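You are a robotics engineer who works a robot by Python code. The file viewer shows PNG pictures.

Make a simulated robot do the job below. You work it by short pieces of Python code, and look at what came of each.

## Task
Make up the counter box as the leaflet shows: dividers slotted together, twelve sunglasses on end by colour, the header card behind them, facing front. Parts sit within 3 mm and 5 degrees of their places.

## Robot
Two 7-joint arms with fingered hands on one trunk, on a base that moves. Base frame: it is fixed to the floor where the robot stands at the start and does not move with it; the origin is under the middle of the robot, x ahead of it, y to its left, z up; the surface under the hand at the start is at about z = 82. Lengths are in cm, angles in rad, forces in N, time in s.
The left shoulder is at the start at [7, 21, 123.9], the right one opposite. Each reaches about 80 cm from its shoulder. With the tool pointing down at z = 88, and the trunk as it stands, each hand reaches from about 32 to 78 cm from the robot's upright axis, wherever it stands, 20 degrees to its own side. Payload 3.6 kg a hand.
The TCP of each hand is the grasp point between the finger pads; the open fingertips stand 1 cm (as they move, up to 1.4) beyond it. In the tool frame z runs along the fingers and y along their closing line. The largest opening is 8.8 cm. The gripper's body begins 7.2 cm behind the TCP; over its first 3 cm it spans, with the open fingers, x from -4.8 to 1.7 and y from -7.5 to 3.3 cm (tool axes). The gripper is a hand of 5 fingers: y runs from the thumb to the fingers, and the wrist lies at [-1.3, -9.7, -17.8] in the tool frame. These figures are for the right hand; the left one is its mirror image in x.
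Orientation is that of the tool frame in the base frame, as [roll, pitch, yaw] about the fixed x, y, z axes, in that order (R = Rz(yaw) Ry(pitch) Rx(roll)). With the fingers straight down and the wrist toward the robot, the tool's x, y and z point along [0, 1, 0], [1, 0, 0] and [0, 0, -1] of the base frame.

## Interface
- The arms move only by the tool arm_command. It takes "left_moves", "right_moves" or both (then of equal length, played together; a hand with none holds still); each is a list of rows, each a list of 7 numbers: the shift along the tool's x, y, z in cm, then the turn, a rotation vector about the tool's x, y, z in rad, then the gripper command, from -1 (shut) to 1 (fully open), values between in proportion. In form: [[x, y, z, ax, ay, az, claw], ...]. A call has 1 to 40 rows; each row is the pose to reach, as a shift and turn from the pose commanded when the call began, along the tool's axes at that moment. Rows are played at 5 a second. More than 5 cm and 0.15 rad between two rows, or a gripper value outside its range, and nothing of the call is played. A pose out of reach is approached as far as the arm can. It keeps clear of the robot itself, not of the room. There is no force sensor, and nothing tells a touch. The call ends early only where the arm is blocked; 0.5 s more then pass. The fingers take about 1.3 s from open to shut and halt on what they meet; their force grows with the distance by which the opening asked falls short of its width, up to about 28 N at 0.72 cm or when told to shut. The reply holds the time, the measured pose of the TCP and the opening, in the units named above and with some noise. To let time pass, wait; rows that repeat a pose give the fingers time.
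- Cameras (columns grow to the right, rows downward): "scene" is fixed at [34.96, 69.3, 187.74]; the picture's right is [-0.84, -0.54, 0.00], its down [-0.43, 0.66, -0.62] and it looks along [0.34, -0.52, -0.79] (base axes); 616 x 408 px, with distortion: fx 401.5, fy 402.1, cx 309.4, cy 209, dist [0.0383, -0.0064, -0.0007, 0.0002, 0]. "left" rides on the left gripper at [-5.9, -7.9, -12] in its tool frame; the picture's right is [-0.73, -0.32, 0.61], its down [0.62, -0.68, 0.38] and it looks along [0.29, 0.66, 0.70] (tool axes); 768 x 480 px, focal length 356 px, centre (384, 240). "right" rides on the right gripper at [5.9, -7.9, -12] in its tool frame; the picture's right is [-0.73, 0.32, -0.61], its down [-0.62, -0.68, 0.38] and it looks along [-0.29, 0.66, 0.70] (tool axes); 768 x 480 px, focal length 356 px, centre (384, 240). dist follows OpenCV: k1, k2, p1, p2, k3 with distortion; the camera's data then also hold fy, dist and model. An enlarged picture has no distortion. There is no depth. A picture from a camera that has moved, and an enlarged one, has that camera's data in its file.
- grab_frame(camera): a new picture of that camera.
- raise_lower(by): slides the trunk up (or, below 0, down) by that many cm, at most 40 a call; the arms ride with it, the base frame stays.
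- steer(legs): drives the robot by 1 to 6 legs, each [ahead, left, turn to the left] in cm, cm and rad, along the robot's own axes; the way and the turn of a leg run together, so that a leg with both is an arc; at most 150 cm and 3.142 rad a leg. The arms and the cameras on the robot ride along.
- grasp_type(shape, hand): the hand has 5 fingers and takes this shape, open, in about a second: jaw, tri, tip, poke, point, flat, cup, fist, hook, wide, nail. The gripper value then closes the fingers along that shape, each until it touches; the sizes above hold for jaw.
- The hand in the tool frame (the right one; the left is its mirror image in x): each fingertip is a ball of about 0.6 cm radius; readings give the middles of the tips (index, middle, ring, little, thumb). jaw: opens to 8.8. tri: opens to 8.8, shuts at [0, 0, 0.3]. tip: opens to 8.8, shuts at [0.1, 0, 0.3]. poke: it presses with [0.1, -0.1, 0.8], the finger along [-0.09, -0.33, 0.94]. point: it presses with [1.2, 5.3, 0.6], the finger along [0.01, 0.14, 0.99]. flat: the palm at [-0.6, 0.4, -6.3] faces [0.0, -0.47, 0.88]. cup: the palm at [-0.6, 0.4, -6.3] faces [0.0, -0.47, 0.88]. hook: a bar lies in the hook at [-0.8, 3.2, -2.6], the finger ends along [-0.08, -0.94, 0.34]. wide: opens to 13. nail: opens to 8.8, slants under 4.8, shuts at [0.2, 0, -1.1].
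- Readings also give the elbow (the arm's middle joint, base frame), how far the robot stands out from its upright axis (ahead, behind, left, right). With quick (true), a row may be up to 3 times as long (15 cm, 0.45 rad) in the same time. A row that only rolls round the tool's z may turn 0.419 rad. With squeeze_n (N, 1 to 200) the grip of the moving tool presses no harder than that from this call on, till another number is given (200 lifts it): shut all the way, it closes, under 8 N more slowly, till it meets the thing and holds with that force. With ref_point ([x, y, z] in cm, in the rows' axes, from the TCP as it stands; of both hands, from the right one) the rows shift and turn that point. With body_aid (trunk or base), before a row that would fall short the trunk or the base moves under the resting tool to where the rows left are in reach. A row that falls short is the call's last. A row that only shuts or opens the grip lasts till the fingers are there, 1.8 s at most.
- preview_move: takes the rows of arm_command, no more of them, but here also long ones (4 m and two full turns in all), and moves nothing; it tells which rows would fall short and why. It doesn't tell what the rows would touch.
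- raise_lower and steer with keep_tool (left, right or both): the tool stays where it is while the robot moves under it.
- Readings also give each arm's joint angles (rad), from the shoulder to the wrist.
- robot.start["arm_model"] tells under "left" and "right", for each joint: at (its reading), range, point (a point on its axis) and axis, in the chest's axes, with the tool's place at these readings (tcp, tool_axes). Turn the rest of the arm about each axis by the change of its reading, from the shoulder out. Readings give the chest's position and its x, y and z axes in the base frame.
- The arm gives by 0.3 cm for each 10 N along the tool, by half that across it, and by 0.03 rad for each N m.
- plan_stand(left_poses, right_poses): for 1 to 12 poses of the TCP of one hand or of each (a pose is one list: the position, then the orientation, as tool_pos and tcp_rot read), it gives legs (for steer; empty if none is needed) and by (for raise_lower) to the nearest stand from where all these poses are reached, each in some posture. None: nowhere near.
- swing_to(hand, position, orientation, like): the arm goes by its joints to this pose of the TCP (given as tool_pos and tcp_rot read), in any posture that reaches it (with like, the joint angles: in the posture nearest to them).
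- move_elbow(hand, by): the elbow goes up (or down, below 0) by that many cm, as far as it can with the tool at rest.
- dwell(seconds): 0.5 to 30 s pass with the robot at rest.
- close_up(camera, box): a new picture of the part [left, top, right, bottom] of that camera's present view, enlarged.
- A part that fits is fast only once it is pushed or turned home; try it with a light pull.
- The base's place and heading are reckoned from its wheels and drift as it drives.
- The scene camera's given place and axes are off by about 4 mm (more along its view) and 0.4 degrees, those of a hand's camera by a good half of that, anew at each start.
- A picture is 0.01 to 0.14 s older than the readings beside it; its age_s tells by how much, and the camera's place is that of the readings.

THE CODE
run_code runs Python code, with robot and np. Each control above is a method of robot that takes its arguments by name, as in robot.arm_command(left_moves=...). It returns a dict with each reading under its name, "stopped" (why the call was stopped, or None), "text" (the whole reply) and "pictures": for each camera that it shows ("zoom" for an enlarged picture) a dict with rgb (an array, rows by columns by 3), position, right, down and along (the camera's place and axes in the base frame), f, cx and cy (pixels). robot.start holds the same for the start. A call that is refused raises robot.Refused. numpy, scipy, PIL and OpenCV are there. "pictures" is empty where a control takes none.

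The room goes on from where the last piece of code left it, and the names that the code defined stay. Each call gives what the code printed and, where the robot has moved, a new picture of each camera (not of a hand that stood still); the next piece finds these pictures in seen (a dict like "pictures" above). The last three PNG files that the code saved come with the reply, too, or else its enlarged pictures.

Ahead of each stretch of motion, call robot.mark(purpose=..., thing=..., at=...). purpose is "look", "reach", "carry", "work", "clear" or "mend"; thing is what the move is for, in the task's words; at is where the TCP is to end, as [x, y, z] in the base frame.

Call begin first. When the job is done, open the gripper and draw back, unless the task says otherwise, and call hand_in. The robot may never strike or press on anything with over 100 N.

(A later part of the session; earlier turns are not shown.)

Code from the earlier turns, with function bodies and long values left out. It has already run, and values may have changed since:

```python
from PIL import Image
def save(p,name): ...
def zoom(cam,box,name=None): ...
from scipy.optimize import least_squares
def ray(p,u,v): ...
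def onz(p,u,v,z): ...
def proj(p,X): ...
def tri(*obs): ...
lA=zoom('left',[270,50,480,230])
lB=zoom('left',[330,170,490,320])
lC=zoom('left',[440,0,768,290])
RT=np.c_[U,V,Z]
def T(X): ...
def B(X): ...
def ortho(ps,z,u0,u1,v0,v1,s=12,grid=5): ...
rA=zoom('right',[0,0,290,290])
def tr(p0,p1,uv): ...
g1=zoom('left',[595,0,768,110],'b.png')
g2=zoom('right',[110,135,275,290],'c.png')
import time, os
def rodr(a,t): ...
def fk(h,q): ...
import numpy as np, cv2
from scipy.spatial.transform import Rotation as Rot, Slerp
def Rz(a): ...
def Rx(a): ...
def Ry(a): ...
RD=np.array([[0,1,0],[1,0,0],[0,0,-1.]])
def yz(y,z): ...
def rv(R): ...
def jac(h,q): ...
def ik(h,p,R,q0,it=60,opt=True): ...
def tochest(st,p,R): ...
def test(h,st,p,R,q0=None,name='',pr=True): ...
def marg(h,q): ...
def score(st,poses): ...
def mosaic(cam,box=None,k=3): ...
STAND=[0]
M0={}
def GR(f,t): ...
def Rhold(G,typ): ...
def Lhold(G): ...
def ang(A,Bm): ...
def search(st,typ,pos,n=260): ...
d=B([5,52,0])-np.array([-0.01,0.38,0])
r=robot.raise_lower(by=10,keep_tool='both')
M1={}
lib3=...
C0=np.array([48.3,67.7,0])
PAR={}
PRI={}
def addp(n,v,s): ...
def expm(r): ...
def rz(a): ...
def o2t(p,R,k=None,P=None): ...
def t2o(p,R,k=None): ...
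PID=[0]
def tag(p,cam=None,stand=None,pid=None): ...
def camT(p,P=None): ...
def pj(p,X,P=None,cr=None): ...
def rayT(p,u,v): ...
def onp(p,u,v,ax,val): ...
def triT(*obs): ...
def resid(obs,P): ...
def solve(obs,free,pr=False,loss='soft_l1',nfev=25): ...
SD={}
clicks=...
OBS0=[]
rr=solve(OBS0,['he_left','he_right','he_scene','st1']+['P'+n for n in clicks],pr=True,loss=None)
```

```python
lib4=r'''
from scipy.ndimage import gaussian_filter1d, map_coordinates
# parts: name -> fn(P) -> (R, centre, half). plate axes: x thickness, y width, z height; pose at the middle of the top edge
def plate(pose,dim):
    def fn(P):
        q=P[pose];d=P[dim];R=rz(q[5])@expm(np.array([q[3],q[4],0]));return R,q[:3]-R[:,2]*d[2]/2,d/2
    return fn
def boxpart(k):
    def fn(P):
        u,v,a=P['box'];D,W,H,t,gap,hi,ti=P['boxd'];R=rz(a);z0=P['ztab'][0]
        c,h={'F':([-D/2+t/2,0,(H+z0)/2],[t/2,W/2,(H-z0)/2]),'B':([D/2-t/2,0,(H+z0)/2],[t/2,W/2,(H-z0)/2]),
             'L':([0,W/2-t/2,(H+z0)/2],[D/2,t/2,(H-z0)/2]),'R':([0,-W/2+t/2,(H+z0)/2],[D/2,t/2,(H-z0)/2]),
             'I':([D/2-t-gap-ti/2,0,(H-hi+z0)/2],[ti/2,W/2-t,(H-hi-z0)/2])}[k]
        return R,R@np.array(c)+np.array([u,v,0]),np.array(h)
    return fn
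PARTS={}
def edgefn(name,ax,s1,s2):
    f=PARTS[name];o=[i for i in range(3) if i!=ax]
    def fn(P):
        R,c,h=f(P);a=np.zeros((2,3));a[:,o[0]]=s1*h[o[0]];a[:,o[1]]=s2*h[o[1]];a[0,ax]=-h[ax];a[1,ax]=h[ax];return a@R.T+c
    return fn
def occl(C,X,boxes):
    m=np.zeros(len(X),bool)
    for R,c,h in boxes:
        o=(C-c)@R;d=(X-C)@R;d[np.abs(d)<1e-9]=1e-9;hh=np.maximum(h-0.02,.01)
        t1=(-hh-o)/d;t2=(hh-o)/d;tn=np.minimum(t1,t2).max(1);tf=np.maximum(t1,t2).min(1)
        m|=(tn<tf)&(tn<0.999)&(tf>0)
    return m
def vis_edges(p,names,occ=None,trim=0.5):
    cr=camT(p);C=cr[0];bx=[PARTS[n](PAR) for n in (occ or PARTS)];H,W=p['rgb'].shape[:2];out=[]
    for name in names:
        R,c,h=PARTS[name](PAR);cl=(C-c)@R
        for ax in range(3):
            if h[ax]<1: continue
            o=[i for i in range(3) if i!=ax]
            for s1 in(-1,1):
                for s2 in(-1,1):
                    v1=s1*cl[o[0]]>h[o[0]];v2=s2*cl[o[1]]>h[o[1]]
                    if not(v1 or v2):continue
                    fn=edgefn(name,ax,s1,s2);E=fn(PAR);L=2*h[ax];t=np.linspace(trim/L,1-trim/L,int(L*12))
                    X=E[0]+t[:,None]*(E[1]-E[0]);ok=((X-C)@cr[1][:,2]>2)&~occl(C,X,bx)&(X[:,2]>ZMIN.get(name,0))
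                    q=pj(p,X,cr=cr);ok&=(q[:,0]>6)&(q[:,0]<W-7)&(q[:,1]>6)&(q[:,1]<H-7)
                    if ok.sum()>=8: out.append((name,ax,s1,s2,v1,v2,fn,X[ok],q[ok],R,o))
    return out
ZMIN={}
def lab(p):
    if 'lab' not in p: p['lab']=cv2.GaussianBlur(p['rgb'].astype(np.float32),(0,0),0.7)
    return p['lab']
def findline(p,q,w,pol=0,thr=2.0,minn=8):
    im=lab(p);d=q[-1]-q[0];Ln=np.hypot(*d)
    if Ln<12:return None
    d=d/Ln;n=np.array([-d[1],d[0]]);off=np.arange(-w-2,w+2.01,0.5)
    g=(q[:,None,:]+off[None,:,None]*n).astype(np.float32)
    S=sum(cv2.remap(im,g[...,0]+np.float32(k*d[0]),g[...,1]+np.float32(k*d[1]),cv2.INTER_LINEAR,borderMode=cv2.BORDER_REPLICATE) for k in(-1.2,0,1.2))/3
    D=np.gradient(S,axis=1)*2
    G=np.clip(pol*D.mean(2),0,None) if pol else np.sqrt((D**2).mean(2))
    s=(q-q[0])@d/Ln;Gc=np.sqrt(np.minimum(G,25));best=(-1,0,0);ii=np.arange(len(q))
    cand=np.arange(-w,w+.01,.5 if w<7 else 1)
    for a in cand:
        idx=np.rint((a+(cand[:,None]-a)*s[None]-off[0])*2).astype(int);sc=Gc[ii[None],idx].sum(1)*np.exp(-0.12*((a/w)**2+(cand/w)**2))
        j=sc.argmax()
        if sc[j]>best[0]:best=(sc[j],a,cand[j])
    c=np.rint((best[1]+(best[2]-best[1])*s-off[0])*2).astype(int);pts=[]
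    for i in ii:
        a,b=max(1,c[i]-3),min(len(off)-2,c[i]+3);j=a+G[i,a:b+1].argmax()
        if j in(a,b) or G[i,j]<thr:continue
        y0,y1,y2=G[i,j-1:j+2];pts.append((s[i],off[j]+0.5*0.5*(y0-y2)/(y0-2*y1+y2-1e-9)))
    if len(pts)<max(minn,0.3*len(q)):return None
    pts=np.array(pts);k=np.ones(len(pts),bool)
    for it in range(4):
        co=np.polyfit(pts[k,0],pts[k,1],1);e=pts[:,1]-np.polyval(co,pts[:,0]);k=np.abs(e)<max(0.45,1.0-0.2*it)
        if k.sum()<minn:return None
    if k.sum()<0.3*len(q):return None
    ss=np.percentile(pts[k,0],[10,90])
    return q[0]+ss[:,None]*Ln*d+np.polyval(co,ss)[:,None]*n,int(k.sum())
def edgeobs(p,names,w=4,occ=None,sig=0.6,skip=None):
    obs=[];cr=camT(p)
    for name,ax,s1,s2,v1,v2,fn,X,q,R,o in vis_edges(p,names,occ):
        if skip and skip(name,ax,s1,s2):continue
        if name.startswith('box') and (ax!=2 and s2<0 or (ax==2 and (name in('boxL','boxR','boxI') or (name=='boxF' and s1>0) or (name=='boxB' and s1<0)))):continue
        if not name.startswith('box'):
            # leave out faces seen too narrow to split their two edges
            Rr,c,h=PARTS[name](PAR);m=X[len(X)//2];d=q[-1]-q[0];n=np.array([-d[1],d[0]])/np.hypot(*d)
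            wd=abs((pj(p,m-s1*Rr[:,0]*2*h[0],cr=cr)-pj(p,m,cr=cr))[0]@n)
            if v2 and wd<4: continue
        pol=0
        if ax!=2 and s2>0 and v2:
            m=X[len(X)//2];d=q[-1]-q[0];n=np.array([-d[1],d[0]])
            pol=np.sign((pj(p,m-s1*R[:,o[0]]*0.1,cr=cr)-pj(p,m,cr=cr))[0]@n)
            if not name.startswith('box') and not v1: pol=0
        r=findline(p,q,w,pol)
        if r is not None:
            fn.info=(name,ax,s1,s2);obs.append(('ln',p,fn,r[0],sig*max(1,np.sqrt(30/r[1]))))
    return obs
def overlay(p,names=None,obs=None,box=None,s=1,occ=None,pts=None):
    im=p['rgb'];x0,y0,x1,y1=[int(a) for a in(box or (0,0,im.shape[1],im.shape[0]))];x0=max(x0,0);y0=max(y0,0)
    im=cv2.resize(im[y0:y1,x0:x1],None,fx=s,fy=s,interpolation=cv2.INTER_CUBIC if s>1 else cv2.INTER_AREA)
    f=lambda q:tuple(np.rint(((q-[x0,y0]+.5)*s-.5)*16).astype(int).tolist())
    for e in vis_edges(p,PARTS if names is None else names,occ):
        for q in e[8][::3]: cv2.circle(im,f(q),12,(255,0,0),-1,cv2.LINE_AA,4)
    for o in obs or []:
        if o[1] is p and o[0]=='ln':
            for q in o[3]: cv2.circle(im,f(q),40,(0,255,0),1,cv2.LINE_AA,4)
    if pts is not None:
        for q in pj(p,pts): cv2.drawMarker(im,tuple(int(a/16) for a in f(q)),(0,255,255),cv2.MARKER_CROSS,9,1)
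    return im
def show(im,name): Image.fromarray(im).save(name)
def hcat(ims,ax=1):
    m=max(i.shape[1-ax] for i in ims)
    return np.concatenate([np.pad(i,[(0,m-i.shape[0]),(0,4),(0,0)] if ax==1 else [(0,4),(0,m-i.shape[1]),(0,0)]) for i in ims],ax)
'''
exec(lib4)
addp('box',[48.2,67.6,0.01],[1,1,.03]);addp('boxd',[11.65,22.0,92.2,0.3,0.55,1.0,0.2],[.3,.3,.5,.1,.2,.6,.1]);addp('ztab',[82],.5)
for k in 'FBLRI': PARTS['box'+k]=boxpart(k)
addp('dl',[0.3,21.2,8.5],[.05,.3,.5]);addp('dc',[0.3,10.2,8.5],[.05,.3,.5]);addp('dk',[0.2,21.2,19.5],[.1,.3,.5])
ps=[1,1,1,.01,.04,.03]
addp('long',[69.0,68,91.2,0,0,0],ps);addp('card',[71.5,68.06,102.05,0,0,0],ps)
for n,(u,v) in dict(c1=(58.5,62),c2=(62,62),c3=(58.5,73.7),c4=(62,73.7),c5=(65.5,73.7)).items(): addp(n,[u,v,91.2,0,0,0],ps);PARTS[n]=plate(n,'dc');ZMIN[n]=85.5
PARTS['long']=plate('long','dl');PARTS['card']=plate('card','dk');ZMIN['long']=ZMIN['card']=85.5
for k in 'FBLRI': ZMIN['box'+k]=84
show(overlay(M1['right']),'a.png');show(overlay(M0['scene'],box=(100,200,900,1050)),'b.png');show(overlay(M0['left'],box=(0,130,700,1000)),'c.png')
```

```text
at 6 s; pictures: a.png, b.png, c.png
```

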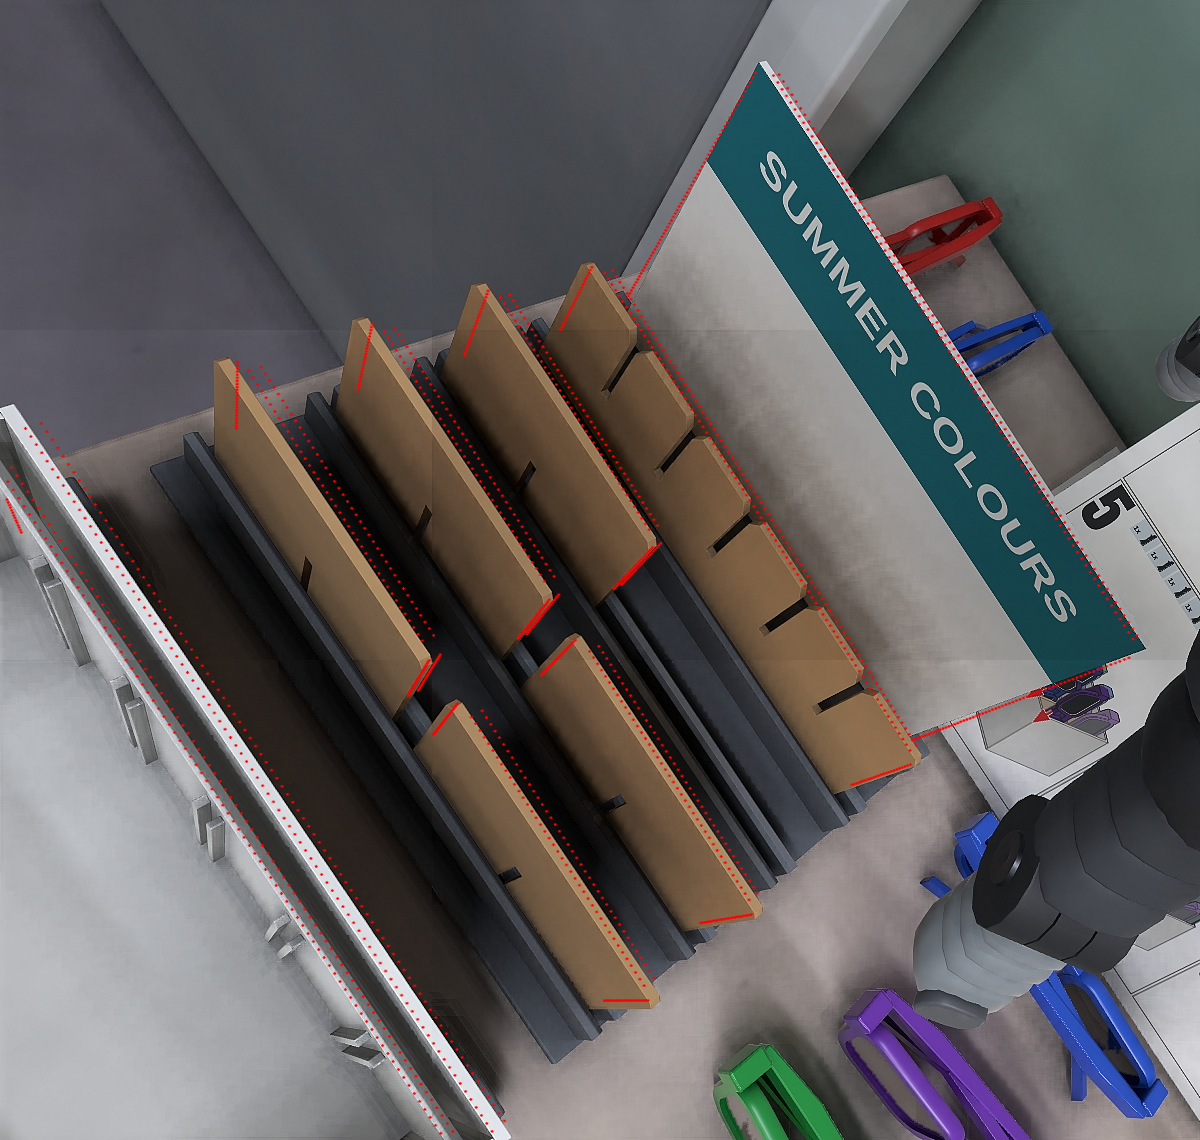

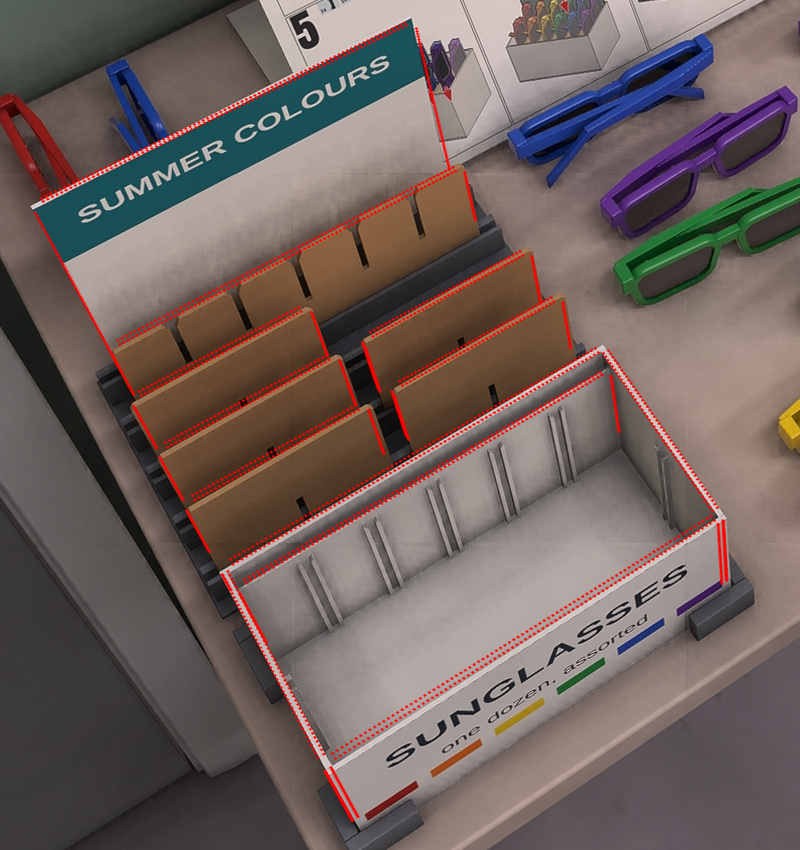

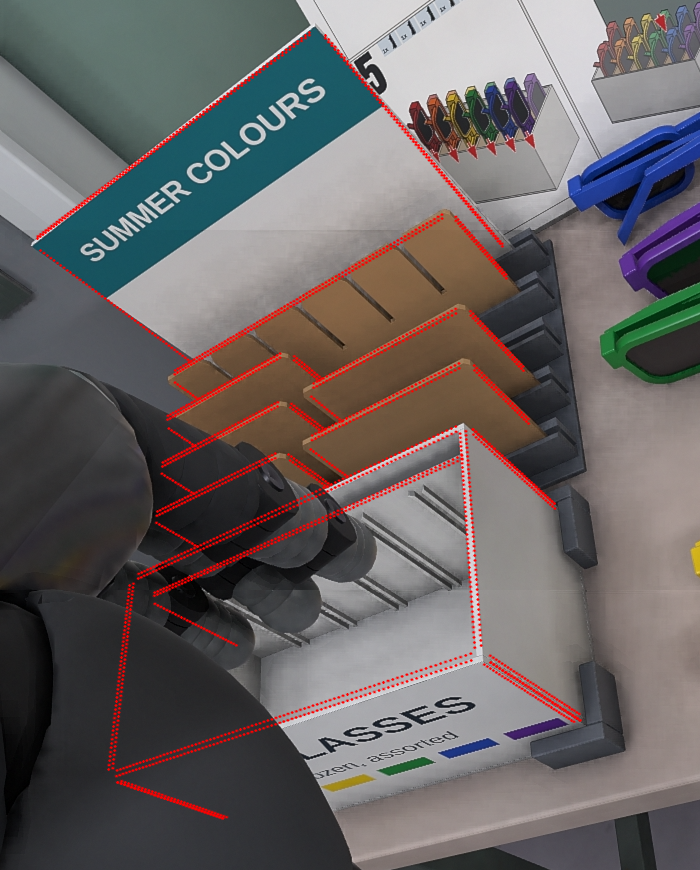

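```python
HM={'open':np.array([(380,222),(410,195),(475,160),(520,153),(580,177),(690,222),(768,200),(768,480),(600,480),(600,450),(535,395),(512,342),(440,378),(385,418),(330,446),(300,446),(300,408),(332,360),(376,340),(395,298),(424,260),(400,252)],float)}
def handmask(p,q):
    if p['cam']=='scene': return np.zeros(len(q),bool)
    x=(q[:,0]-p['cx'])/p['f']*356.1; y=(q[:,1]-p['cy'])/p['f']*356.1+240
    x=384+(x if p['cam']=='right' else -x)
    poly=HM[p.get('hm','open')].astype(np.float32)
    return np.array([cv2.pointPolygonTest(poly,(float(a),float(b)),False)>=0 for a,b in zip(x,y)])
lib4=lib4.replace("                    if ok.sum()>=8:","                    ok&=~handmask(p,q)\n                    if ok.sum()>=8:").replace("PARTS={}\n","").replace("ZMIN={}\n","")
exec(lib4)
def corner(name,s):
    f=PARTS[name]
    def fn(P):
        R,c,h=f(P);return c+R@(h*np.array(s))
    return fn
tie={'bBL':corner('boxB',[1,1,1]),'bBR':corner('boxB',[1,-1,1]),'bFR':corner('boxF',[-1,-1,1]),'cTL':corner('card',[-1,1,1]),'cTR':corner('card',[-1,-1,1])}
OB=[]
for n,c in clicks.items():
    for p,u,v in c: OB.append(('pt',p,tie.get(n,lambda P,n=n:P['P'+n]),np.array([u,v],float),2.0))
OB.append(('pt',M0['scene'],corner('boxF',[-1,1,1]),np.array([432,972.]),2.))
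ex=[('c1',1,(M0['scene'],492,589),(M1['right'],453,699)),('c1',-1,(M0['scene'],665,493),(M1['right'],659,1001)),
('c2',1,(M0['scene'],461,539),(M1['right'],574,631)),('c2',-1,(M0['scene'],632,447),(M1['right'],762,912)),
('c3',1,(M0['scene'],287,710),(M1['right'],221,355),(M1['left'],564,189)),('c3',-1,(M0['scene'],473,602),(M1['right'],427,665)),
('c4',1,(M0['scene'],258,656),(M1['right'],358,315),(M1['left'],514,121)),('c4',-1,(M0['scene'],442,552),(M1['right'],549,599)),
('c5',1,(M0['scene'],230,603),(M1['right'],478,280),(M1['left'],468,57)),('c5',-1,(M0['scene'],411,504),(M1['right'],654,543)),
('long',1,(M0['scene'],212,548),(M1['right'],587,259)),('long',-1,(M0['scene'],564,362),(M1['right'],920,759))]
OC=[('pt',p,corner(e[0],[0,e[1],1]),np.array([u,v],float),4.) for e in ex for p,u,v in e[2:]]
plates=['long','card','c1','c2','c3','c4','c5']
free=['he_left','he_right','he_scene','st1','box','boxd','dl','dc','dk']+plates+['P'+n for n in clicks if n not in tie]
solve(OB+OC,free)
pics=[M0['scene'],M0['left'],M1['left'],M1['right']]
for w in (5,3,2):
    t0=time.time()
    E=[o for p in pics for o in edgeobs(p,list(PARTS),w)]
    rr=solve(OB+E,free+[p['pid'] for p in pics],pr=(w==2));print(len(E),time.time()-t0)
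show(overlay(M1['right'],obs=E),'a.png');show(overlay(M0['scene'],obs=E,box=(100,200,900,1050)),'b.png');show(hcat([overlay(M0['left'],obs=E,box=(0,130,700,1000)),overlay(M1['left'],obs=E,box=(350,0,768,700))]),'c.png')
```

```text
99 36.100462436676025
97 15.501408338546753
rms 0.55 n 260
he_left [ 0.006  0.031  0.034 -0.    -0.004  0.001] +- [0.141 0.143 0.138 0.002 0.002 0.002]
he_right [ 0.025  0.065 -0.015 -0.001  0.     0.   ] +- [0.153 0.149 0.141 0.002 0.003 0.002]
he_scene [-0.296 -0.001  0.329  0.003  0.002 -0.002] +- [0.231 0.249 0.345 0.002 0.002 0.002]
st1 [ 0.081  0.563 -0.004] +- [0.139 0.202 0.002]
box [48.189 67.673  0.013] +- [0.167 0.189 0.003]
boxd [11.836 21.948 92.17   0.29   0.615  0.807  0.116] +- [0.047 0.083 0.17  0.006 0.011 0.022 0.01 ]
dl [ 0.302 21.254  8.5  ] +- [0.018 0.088 0.5  ]
dc [ 0.302 10.413  8.5  ] +- [0.006 0.041 0.5  ]
dk [ 0.261 21.125 19.5  ] +- [0.022 0.085 0.5  ]
long [68.914 67.92  91.411 -0.001  0.005  0.012] +- [0.205 0.208 0.192 0.004 0.009 0.004]
card [ 71.723  67.979 102.113  -0.002  -0.033   0.012] +- [0.204 0.209 0.163 0.002 0.004 0.003]
c1 [58.431 61.981 91.48  -0.003 -0.003  0.011] +- [0.177 0.185 0.175 0.004 0.005 0.003]
c2 [61.952 62.025 91.454 -0.004 -0.001  0.011] +- [0.184 0.188 0.183 0.004 0.008 0.004]
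c3 [58.291 73.606 91.438  0.     0.002  0.013] +- [0.187 0.211 0.174 0.003 0.004 0.003]
c4 [61.81  73.655 91.42  -0.001  0.001  0.013] +- [0.193 0.215 0.176 0.005 0.007 0.004]
c5 [65.331 73.701 91.4   -0.002  0.004  0.013] +- [0.2   0.219 0.179 0.005 0.008 0.004]
PcBL [71.796 78.623 96.482] +- [0.247 0.249 0.233]
PcBR [71.896 57.397 96.734] +- [0.237 0.196 0.23 ]
Ptab [95.146 81.606 81.466] +- [0.526 0.305 0.54 ]
PrackBL [74.142 79.895 81.476] +- [0.413 0.258 0.439]
PrackFL [56.743 79.759 81.973] +- [0.205 0.231 0.238]
Po1 [61.728 19.416 86.449] +- [0.208 0.174 0.247]
Plf [75.812 20.31  81.964] +- [0.354 0.23  0.441]
98 13.099617004394531
at 6 s; pictures: a.png, b.png, c.png
```

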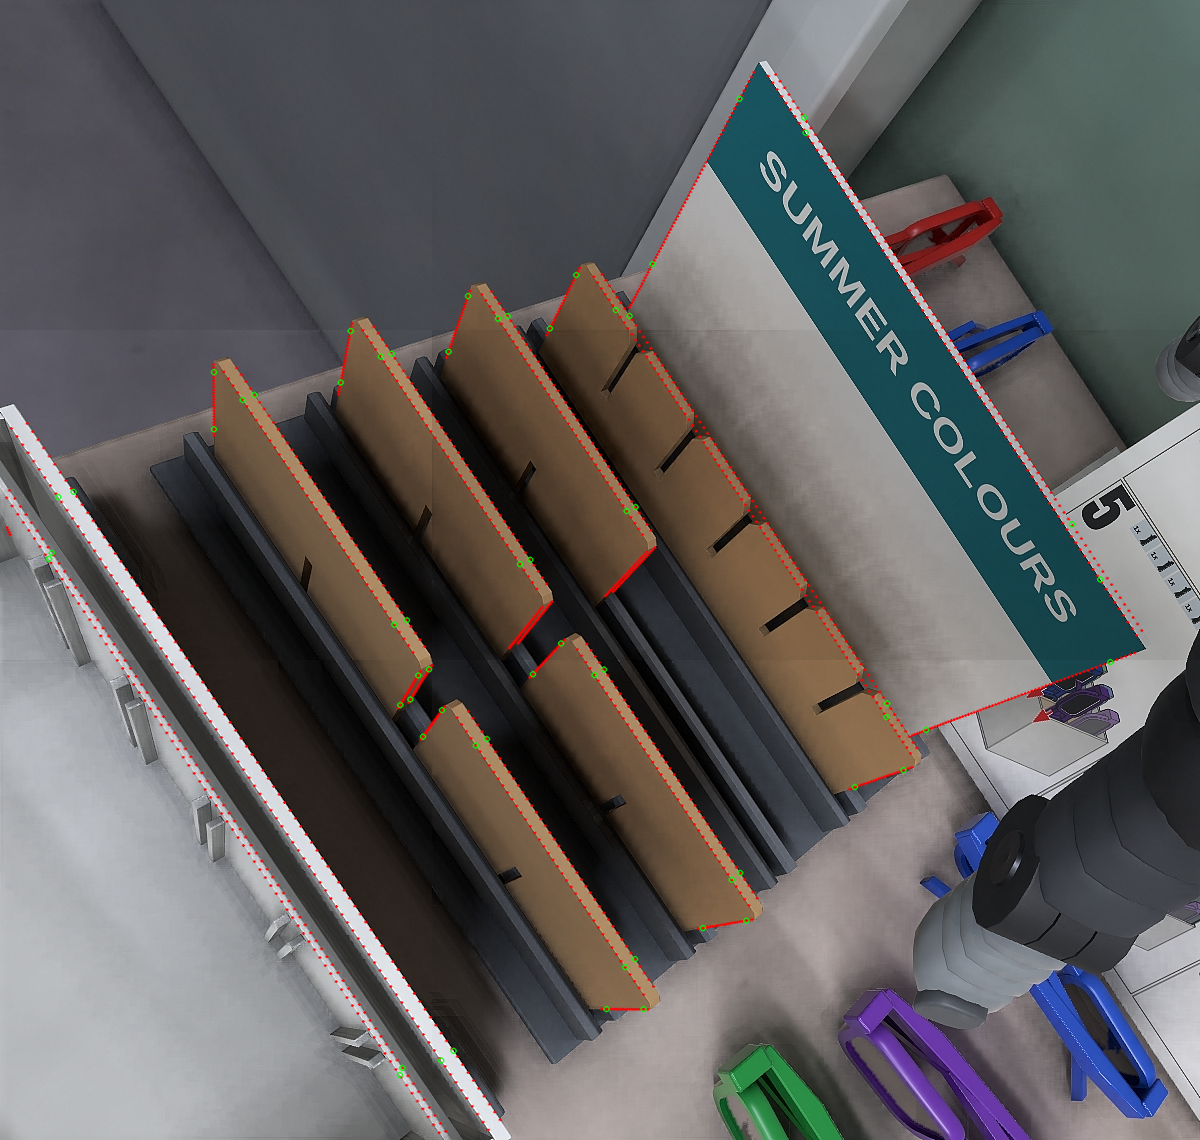

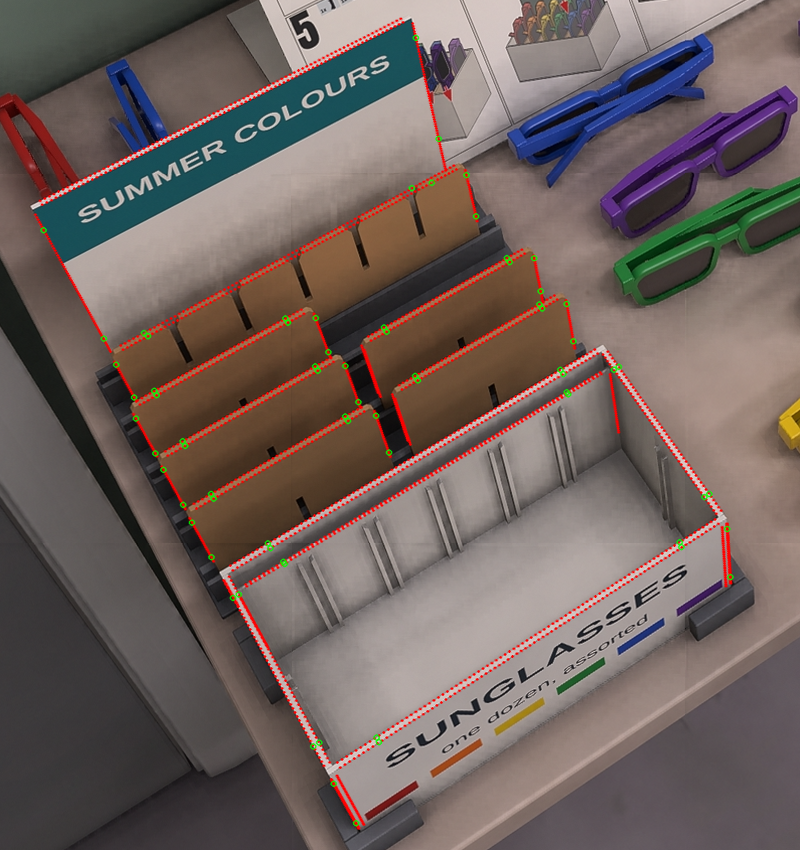

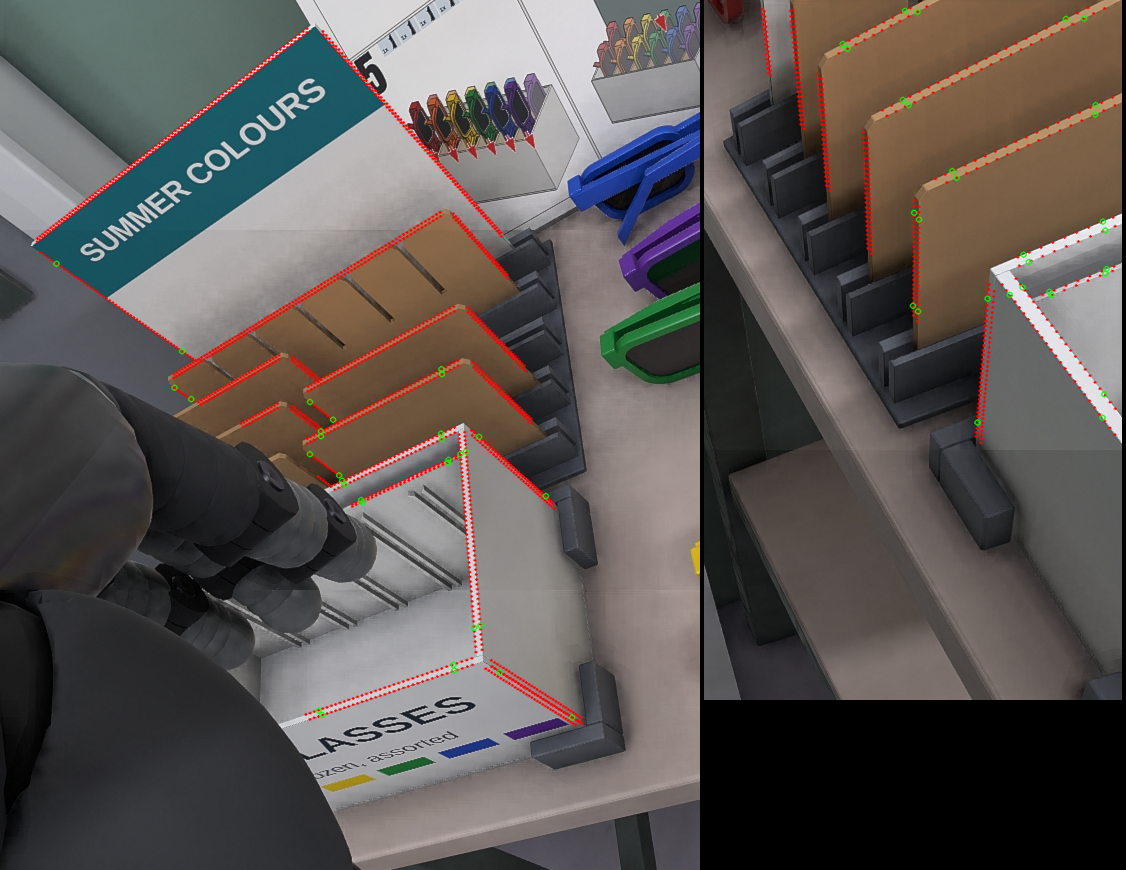

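```python
lib5=r'''
LAST={}
def upd(r):
    for k,v in r.items():
        if k not in('pictures',): LAST[k]=v
    return r
def pose_o(h): return np.array(LAST[h+'_tool_pos'],float),Rot.from_euler('xyz',LAST[h+'_tcp_rot']).as_matrix()
def pose(h): return o2t(*pose_o(h))
GRIP={'left':1.0,'right':1.0}
def gv(w): return float(np.clip(w/8.8*2-1,-1,1))
def traj(h,wps,start=None,sm=1.6):
    """wps: dicts p,R,w(opening cm; <=0 shut),v(cm/row),a(rad/row),wait(rows). returns dense time, samples"""
    p0,R0=start or pose(h);t=[0.];X=[np.r_[np.zeros(6),GRIP[h]]];p,R,g=p0,R0,GRIP[h]
    for w in wps:
        p1=np.array(w.get('p',p),float);R1=w.get('R',R);g1=gv(w['w']) if 'w' in w else g
        d=rv(R.T@R1);T_=max(np.linalg.norm(p1-p)/w.get('v',4.2),np.linalg.norm(d)/w.get('a',0.135),abs(g1-g)/0.35,w.get('wait',0),1e-3)
        n=max(2,int(T_*4));t0=t[-1]
        for s in np.linspace(0,1,n+1)[1:]:
            r_=rv(R0.T@R@expm(d*s));nr=np.linalg.norm(r_)
            if nr>1 and np.linalg.norm(r_-X[-1][3:6])>2: r_=r_*(1-2*np.pi/nr)
            t.append(t0+s*T_);X.append(np.r_[R0.T@(p+(p1-p)*s-p0),r_,g+(g1-g)*s])
        p,R,g=p1,R1,g1
    return np.array(t),np.array(X)
def rows_of(t,X,n,sm):
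    Tt=t[-1];k=(n-sm)/Tt if Tt>0 else 1
    out=[]
    for i in range(1,n+1):
        ts=(i-np.linspace(0,sm,9))/k
        out.append(np.mean([[np.interp(a,t,X[:,j]) for j in range(7)] for a in ts],0))
    out=np.array(out);out[:,6]=np.clip(out[:,6],-1,1);return out
def mkrows(left=None,right=None,sm=1.5,stretch=True):
    tr={h:traj(h,w) for h,w in(('left',left),('right',right)) if w}
    n=max(int(np.ceil(t[-1]+sm)) for t,X in tr.values());out={}
    for h,(t,X) in tr.items():
        m=n if stretch else int(np.ceil(t[-1]+sm));r=rows_of(t,X,m,sm)
        out[h]=np.vstack([r]+[r[-1:]]*(n-m))
    return out
def rebase(rows,k):
    b=rows[k-1];Rb=expm(b[3:6]);return np.array([np.r_[Rb.T@(r[:3]-b[:3]),rv(Rb.T@expm(r[3:6])),r[6]] for r in rows[k:]])
def preview(left=None,right=None,**kw):
    rows=mkrows(left,right,**kw);n=len(next(iter(rows.values())))
    idx=np.unique(np.linspace(0,n-1,min(n,40)).round().astype(int))
    r=robot.preview_move(**{h+'_moves':x[idx].tolist() for h,x in rows.items()});print(n,'rows;',r['text']);return r
def status():
    for h in('left','right'):
        p,R=pose(h);print(h,p,'y',R[:,1].round(3).tolist(),'z',R[:,2].round(3).tolist(),'w',LAST[h+'_width'],'q',LAST[h+'_joint angles'])
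def play(rows,quiet=False,**kw):
    while True:
        n=len(next(iter(rows.values())));k=min(n,40)
        r=upd(robot.arm_command(**{h+'_moves':x[:k].tolist() for h,x in rows.items()},**kw))
        for h in rows: GRIP[h]=float(rows[h][k-1,6])
        if r['stopped']: print('STOPPED',r['stopped']);print(r['text'][:600]);break
        if not r['text'].startswith('clock'): print(r['text'].split('clock')[0])
        if k==n:break
        rows={h:rebase(x,k) for h,x in rows.items()}
    if not quiet: print('t',r['clock']);status()
    return r
def go(left=None,right=None,sm=1.5,stretch=True,quiet=False,**kw): return play(mkrows(left,right,sm,stretch),quiet,**kw)
def grip(h,w,**kw): return play({h:np.array([[0,0,0,0,0,0,gv(w)]])},**kw)
def mark(purpose,thing,p): robot.mark(purpose=purpose,thing=thing,at=[round(float(a),1) for a in t2o(p,np.eye(3))[0]])
def tips(h):
    p,R=pose(h);return np.array(LAST[h+'_fingertips'])@R.T+p
'''
exec(lib5); upd(r); status()
YAW=np.degrees(PAR['long'][5])
Rlong=Rz(YAW)@Ry(-18)@RD
Rready=Rz(90)@Ry(-15)@RD
Lw=[dict(p=[52,74,103],R=Rz(8)@Ry(-12)@RD,w=4),dict(p=[66.3,66.4,96],R=Rlong,w=1.6,v=3.5)]
Rw=[dict(p=[52,45,100.5],R=Rready,w=4.6)]
_=preview(Lw,Rw)
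```

```text
left [ 34.13  97.72 112.92] y [0.92, 0.391, -0.004] z [-0.002, -0.004, -1.0] w 8.77 q [0.909, 1.447, -0.984, 2.29, 0.963, -1.145, 0.932]
right [ 60.98  61.08 115.44] y [0.92, 0.391, -0.002] z [-0.001, -0.002, -1.0] w 8.76 q [1.634, 0.773, -1.662, 1.937, 0.981, -1.279, 1.272]
14 rows; every row is in reach
left fingertips at the last pose, as now bent (base frame): [[90.9, 32.6, 97.4], [91.5, 33.8, 97.3], [91.9, 35.2, 97.6], [91.8, 36.6, 99.1], [82.3, 36.6, 94.4]]
right fingertips at the last pose, as now bent (base frame): [[66.5, 25.2, 101.7], [67.9, 24.7, 101.6], [69.1, 24.1, 101.9], [70.1, 23.1, 103.4], [63.3, 16.1, 99.2]]
at 6 s; pictures: scene
```

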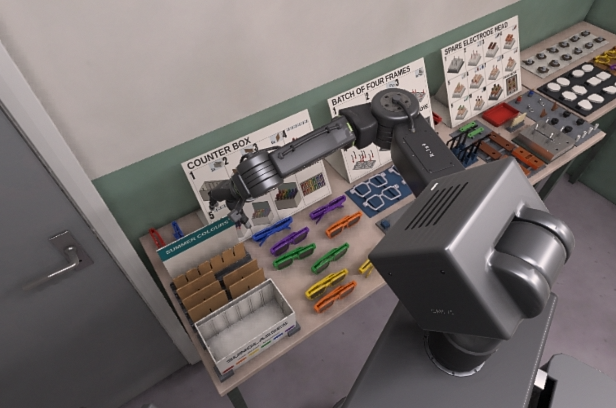

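```python
mark('reach','long divider',[68.9,66.4,90.5])
r=upd(robot.grasp_type(shape='tri',hand='left')); print(r['left_fingertips'],r['left_width'])
Lw=[dict(p=[52,74,103],R=Rz(8)@Ry(-12)@RD,w=4),dict(p=[66.3,66.4,96],R=Rlong,w=1.6,v=3.5)]
r=go(Lw,Rw); print(r['left_fingertips'],r['right_fingertips'])
```

```text
[[-0.72, 4.85, 0.29], [0.72, 5.01, 0.32], [2.08, -0.6, -4.09], [3.06, -0.81, -4.53], [0.02, -5.02, 0.18]] 8.61
t 11.5
left [66.22 66.37 95.94] y [0.951, 0.011, 0.309] z [0.309, 0.01, -0.951] w 1.59 q [0.911, 0.037, -1.33, 1.094, 0.098, -0.75, 1.035]
right [ 51.94  44.79 100.54] y [0.003, 0.965, 0.262] z [0.002, 0.262, -0.965] w 4.57 q [1.166, 1.405, -1.759, 1.955, 2.363, -0.457, -1.403]
[[-0.75, 1.4, 0.3], [0.67, 1.37, 0.26], [2.17, -0.64, -4.56], [3.14, -0.76, -5.13], [0.02, -1.54, 0.25]] [[0.58, 2.96, 0.44], [-0.94, 2.86, 0.28], [-2.29, 3.02, 0.0], [-3.57, 3.1, -0.95], [0.01, -3.01, 0.23]]
at 12 s; pictures: scene, right, left
```

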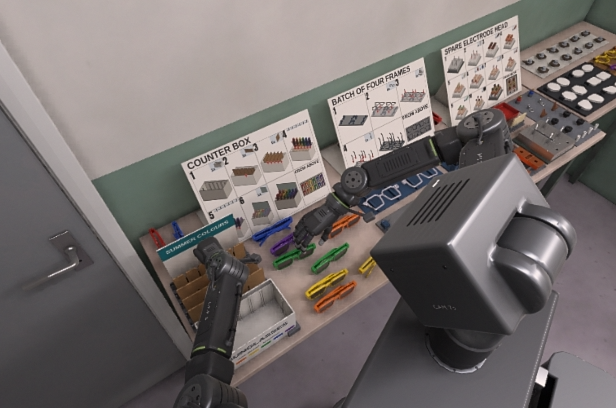

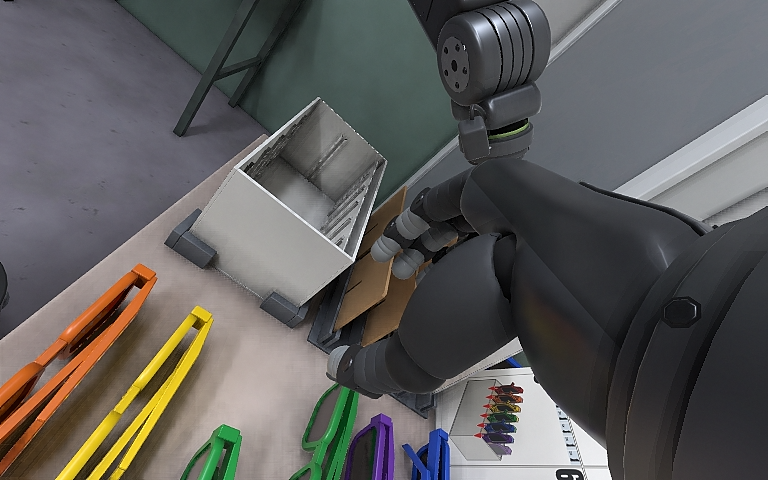

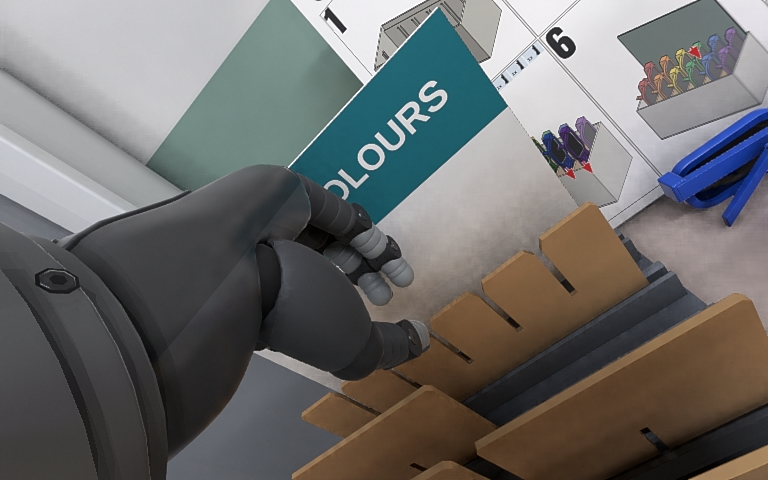

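```python
HM['shut']=np.array([(345,275),(365,235),(410,195),(475,160),(520,153),(580,177),(690,222),(768,200),(768,480),(600,480),(600,450),(535,395),(512,356),(470,362),(430,386),(385,378),(335,358),(332,320),(365,305)],float)
HM['half']=np.array([(362,245),(410,185),(475,160),(520,153),(580,177),(690,222),(768,200),(768,480),(600,480),(600,450),(535,395),(512,345),(450,385),(420,400),(360,398),(322,378),(325,345),(380,335),(395,300),(385,275)],float)
M2={}
M2['left']=tag(mosaic('left',[256,0,768,480],3));M2['left']['hm']='shut'
M2['right']=tag(mosaic('right',[0,80,460,480],3));M2['right']['hm']='half'
save(M2['left'],'a.png')
p=M2['right'];show(overlay(p,box=(450,0,1250,800)),'b.png')
```

```text
at 12 s; pictures: a.png, b.png
```

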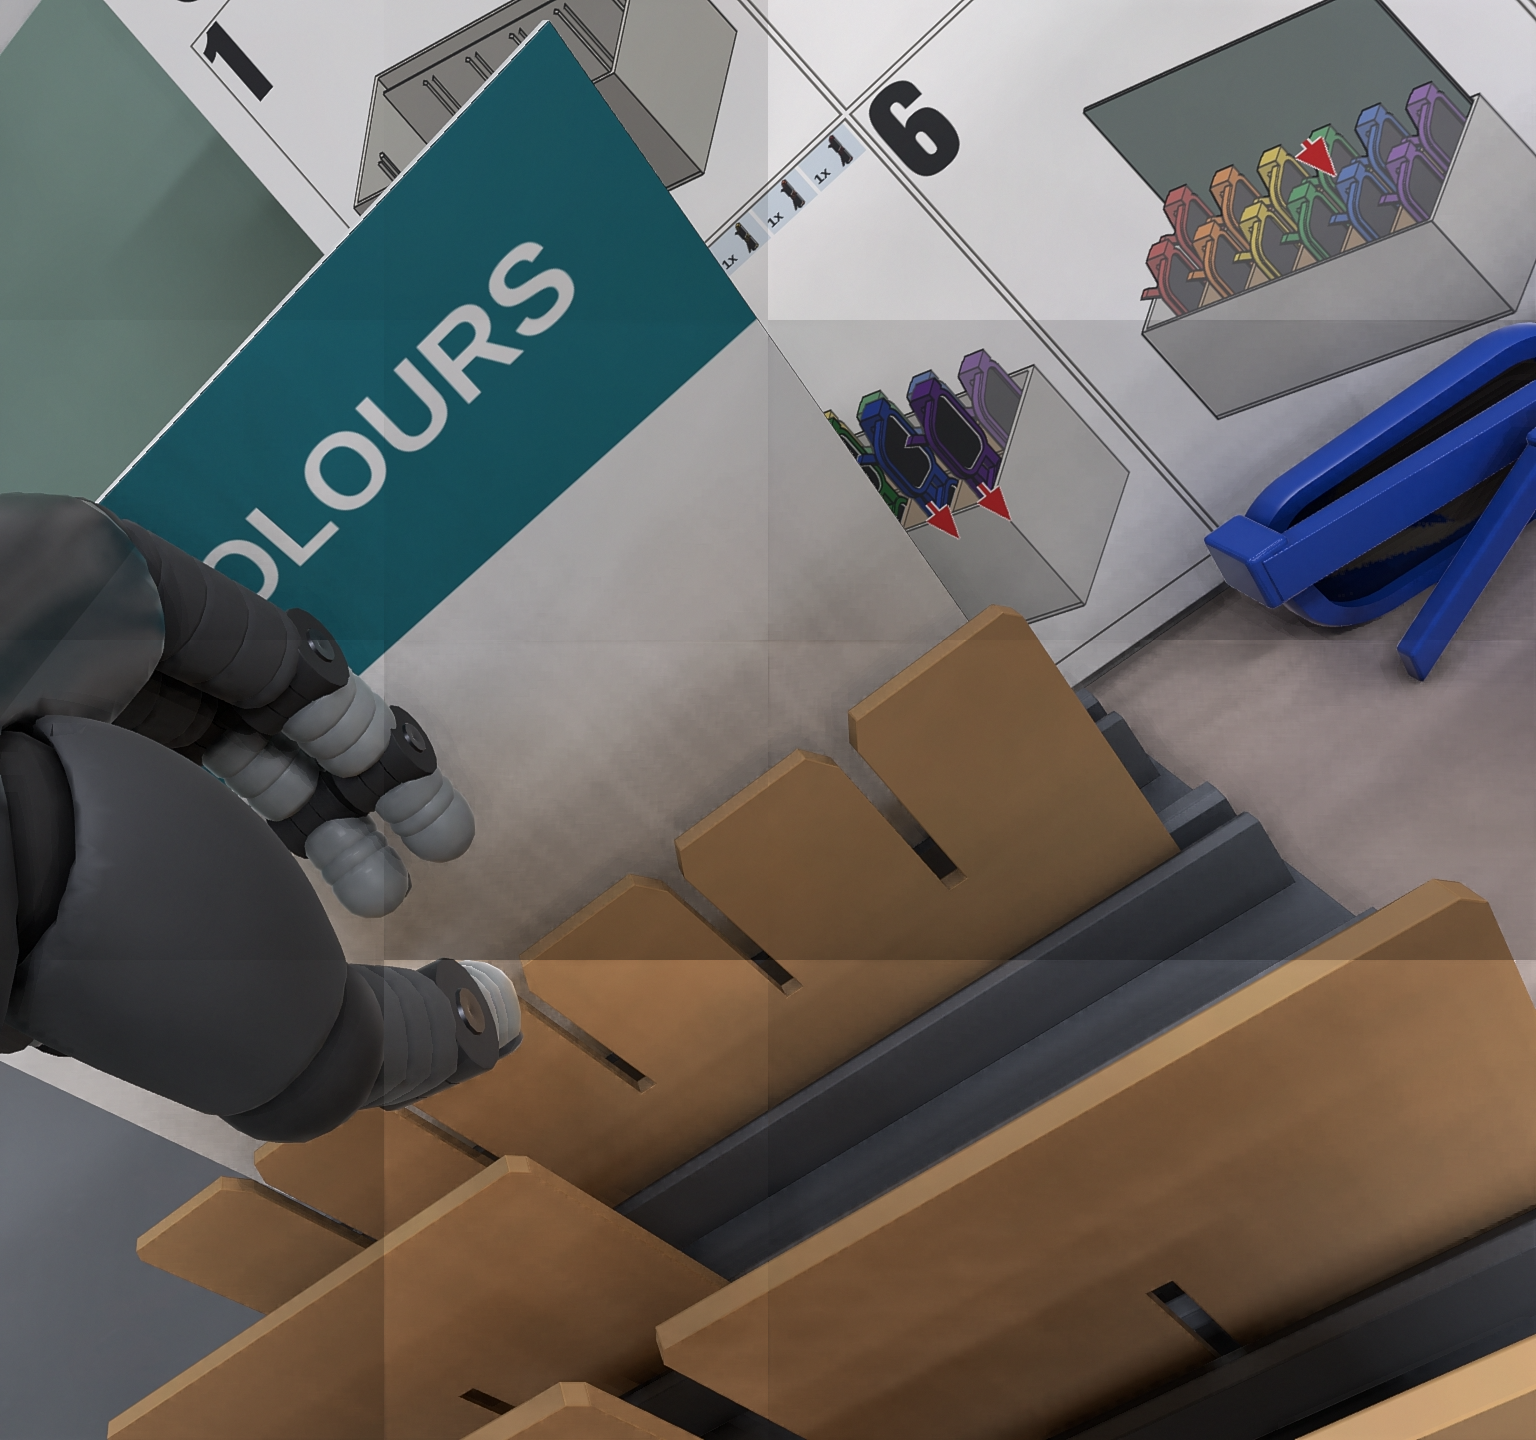

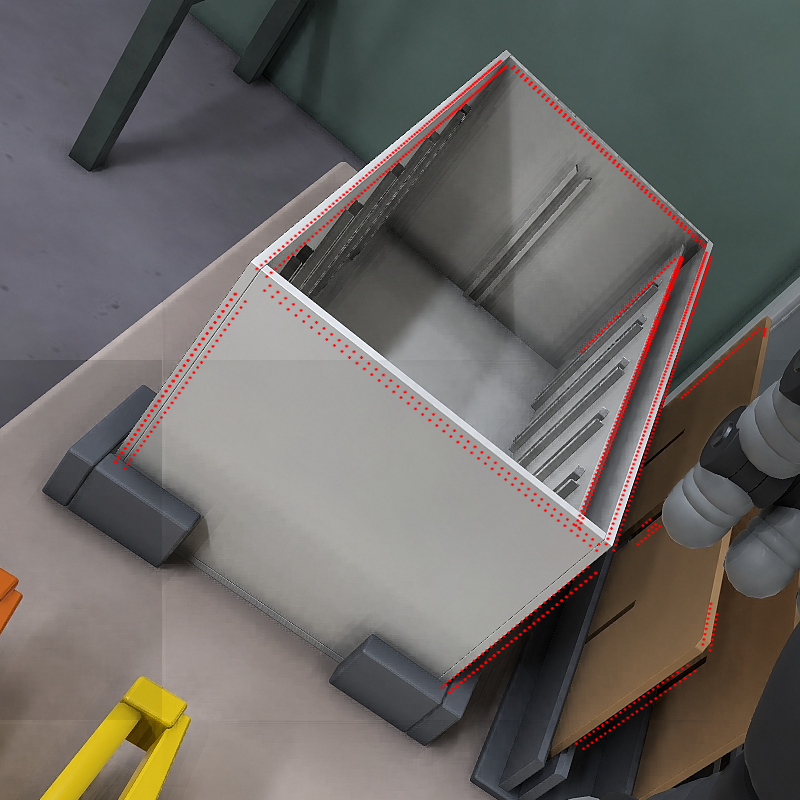

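```python
def tipobs(p,h,i,uv,sig=3.):
    po,Ro=pose_o(h);X=po+Ro@np.array(LAST[h+'_fingertips'][i]);k=STAND[0]
    return ('pt',p,(lambda P:o2t(X,Ro,k,P)[0]),np.array(uv,float),sig)
def pt(p,fn,u,v,s=2.): return ('pt',p,fn,np.array([u,v],float),s)
p=M2['right']
OB+=[pt(p,corner('boxF',[-1,1,1]),956,50),pt(p,corner('boxB',[1,1,1]),1163,243),pt(p,corner('boxB',[1,-1,1]),1062,548),pt(p,corner('boxF',[-1,-1,1]),701,264)]
OT=[tipobs(p,'right',0,(1146,514)),tipobs(p,'right',1,(1209,566))]
p=M2['left']
OB+=[pt(p,corner('card',[-1,-1,1]),549,22),pt(p,lambda P:P['PcBR'],757,318)]
OT+=[tipobs(p,'left',0,(438,824)),tipobs(p,'left',1,(372,880))]
print([r_*3 for r_ in resid(OT,PAR)])
OC2=[pt(p,corner('long',[0,-1,1]),1010,595,6),pt(p,corner('c2',[0,1,1]),645,1345,6),pt(p,corner('c2',[0,-1,1]),1472,868,6),pt(p,corner('c5',[0,-1,1]),527,1148,6)]
pics+= [M2['left'],M2['right']]
fr=free+[p['pid'] for p in pics]
solve(OB+OC2+OT+E,fr)
for w in (5,2.5):
    E=[o for p in pics for o in edgeobs(p,list(PARTS),w if p in () or any(p is q for q in M2.values()) else 2)]
    rr=solve(OB+OT+E,fr,pr=(w<3));print(len(E))
print([r_*3 for r_ in resid(OT,PAR)]);print([PAR[p['pid']] for p in pics])
show(overlay(M2['left'],obs=E,s=0.65),'a.png');show(overlay(M2['right'],obs=E,box=(450,0,1250,800)),'b.png')
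```

```text
[array([-3.49, 10.85]), array([ 4.61, 15.96]), array([  0.33, -10.06]), array([ -3.12, -10.06])]
140
rms 0.61 n 368
he_left [-0.065 -0.099 -0.342  0.    -0.002  0.003] +- [0.045 0.046 0.059 0.001 0.001 0.001]
he_right [ 0.08   0.26  -0.263  0.     0.002  0.002] +- [0.043 0.044 0.066 0.001 0.001 0.001]
he_scene [-0.003 -0.039  0.552  0.003  0.002 -0.   ] +- [0.166 0.198 0.161 0.002 0.002 0.002]
st1 [ 0.049  0.376 -0.004] +- [0.082 0.082 0.002]
box [48.057 67.345  0.011] +- [0.09  0.093 0.002]
boxd [11.787 21.839 92.512  0.289  0.609  0.814  0.117] +- [0.021 0.036 0.044 0.005 0.01  0.02  0.009]
dl [ 0.299 21.151  8.5  ] +- [0.012 0.042 0.5  ]
dc [ 0.301 10.362  8.5  ] +- [0.003 0.018 0.5  ]
dk [ 0.264 21.051 19.5  ] +- [0.018 0.039 0.5  ]
long [68.684 67.555 91.776 -0.     0.004  0.011] +- [0.106 0.11  0.051 0.002 0.005 0.002]
card [ 71.503  67.588 102.368   0.001  -0.034   0.011] +- [0.105 0.111 0.047 0.001 0.002 0.002]
c1 [58.249 61.655 91.817 -0.001 -0.001  0.011] +- [0.09  0.096 0.048 0.003 0.003 0.002]
c2 [61.745 61.691 91.804 -0.001 -0.001  0.01 ] +- [0.094 0.098 0.05  0.003 0.004 0.002]
c3 [58.125 73.231 91.794  0.    -0.001  0.012] +- [0.102 0.105 0.048 0.002 0.003 0.002]
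c4 [61.623 73.271 91.789 -0.    -0.001  0.011] +- [0.105 0.108 0.049 0.003 0.005 0.002]
c5 [65.124 73.311 91.778 -0.001  0.     0.011] +- [0.108 0.112 0.05  0.003 0.005 0.003]
PcBL [71.586 78.206 96.799] +- [0.166 0.143 0.166]
PcBR [71.696 57.057 96.956] +- [0.138 0.108 0.078]
Ptab [94.78  81.129 81.995] +- [0.455 0.198 0.48 ]
PrackBL [73.961 79.466 81.834] +- [0.354 0.15  0.381]
PrackFL [56.612 79.368 82.323] +- [0.122 0.118 0.13 ]
Po1 [61.488 19.175 86.77 ] +- [0.113 0.092 0.173]
Plf [75.539 20.119 82.304] +- [0.282 0.16  0.386]
142
[array([-6.6 , -2.36]), array([0.54, 1.98]), array([ 1.98, -2.71]), array([ 0.23, -4.08])]
[array([ 0.,  0.,  0.,  0.,  0., -0.]), array([ 0.  ,  0.  ,  0.02, -0.  , -0.  ,  0.  ]), array([-0., -0.,  0.,  0., -0., -0.]), array([ 0.02, -0.02,  0.02,  0.  ,  0.  ,  0.  ]), array([-0.  , -0.  , -0.03,  0.  ,  0.  , -0.  ]), array([-0.01,  0.02, -0.02, -0.  , -0.  , -0.  ])]
at 12 s; pictures: a.png, b.png
```

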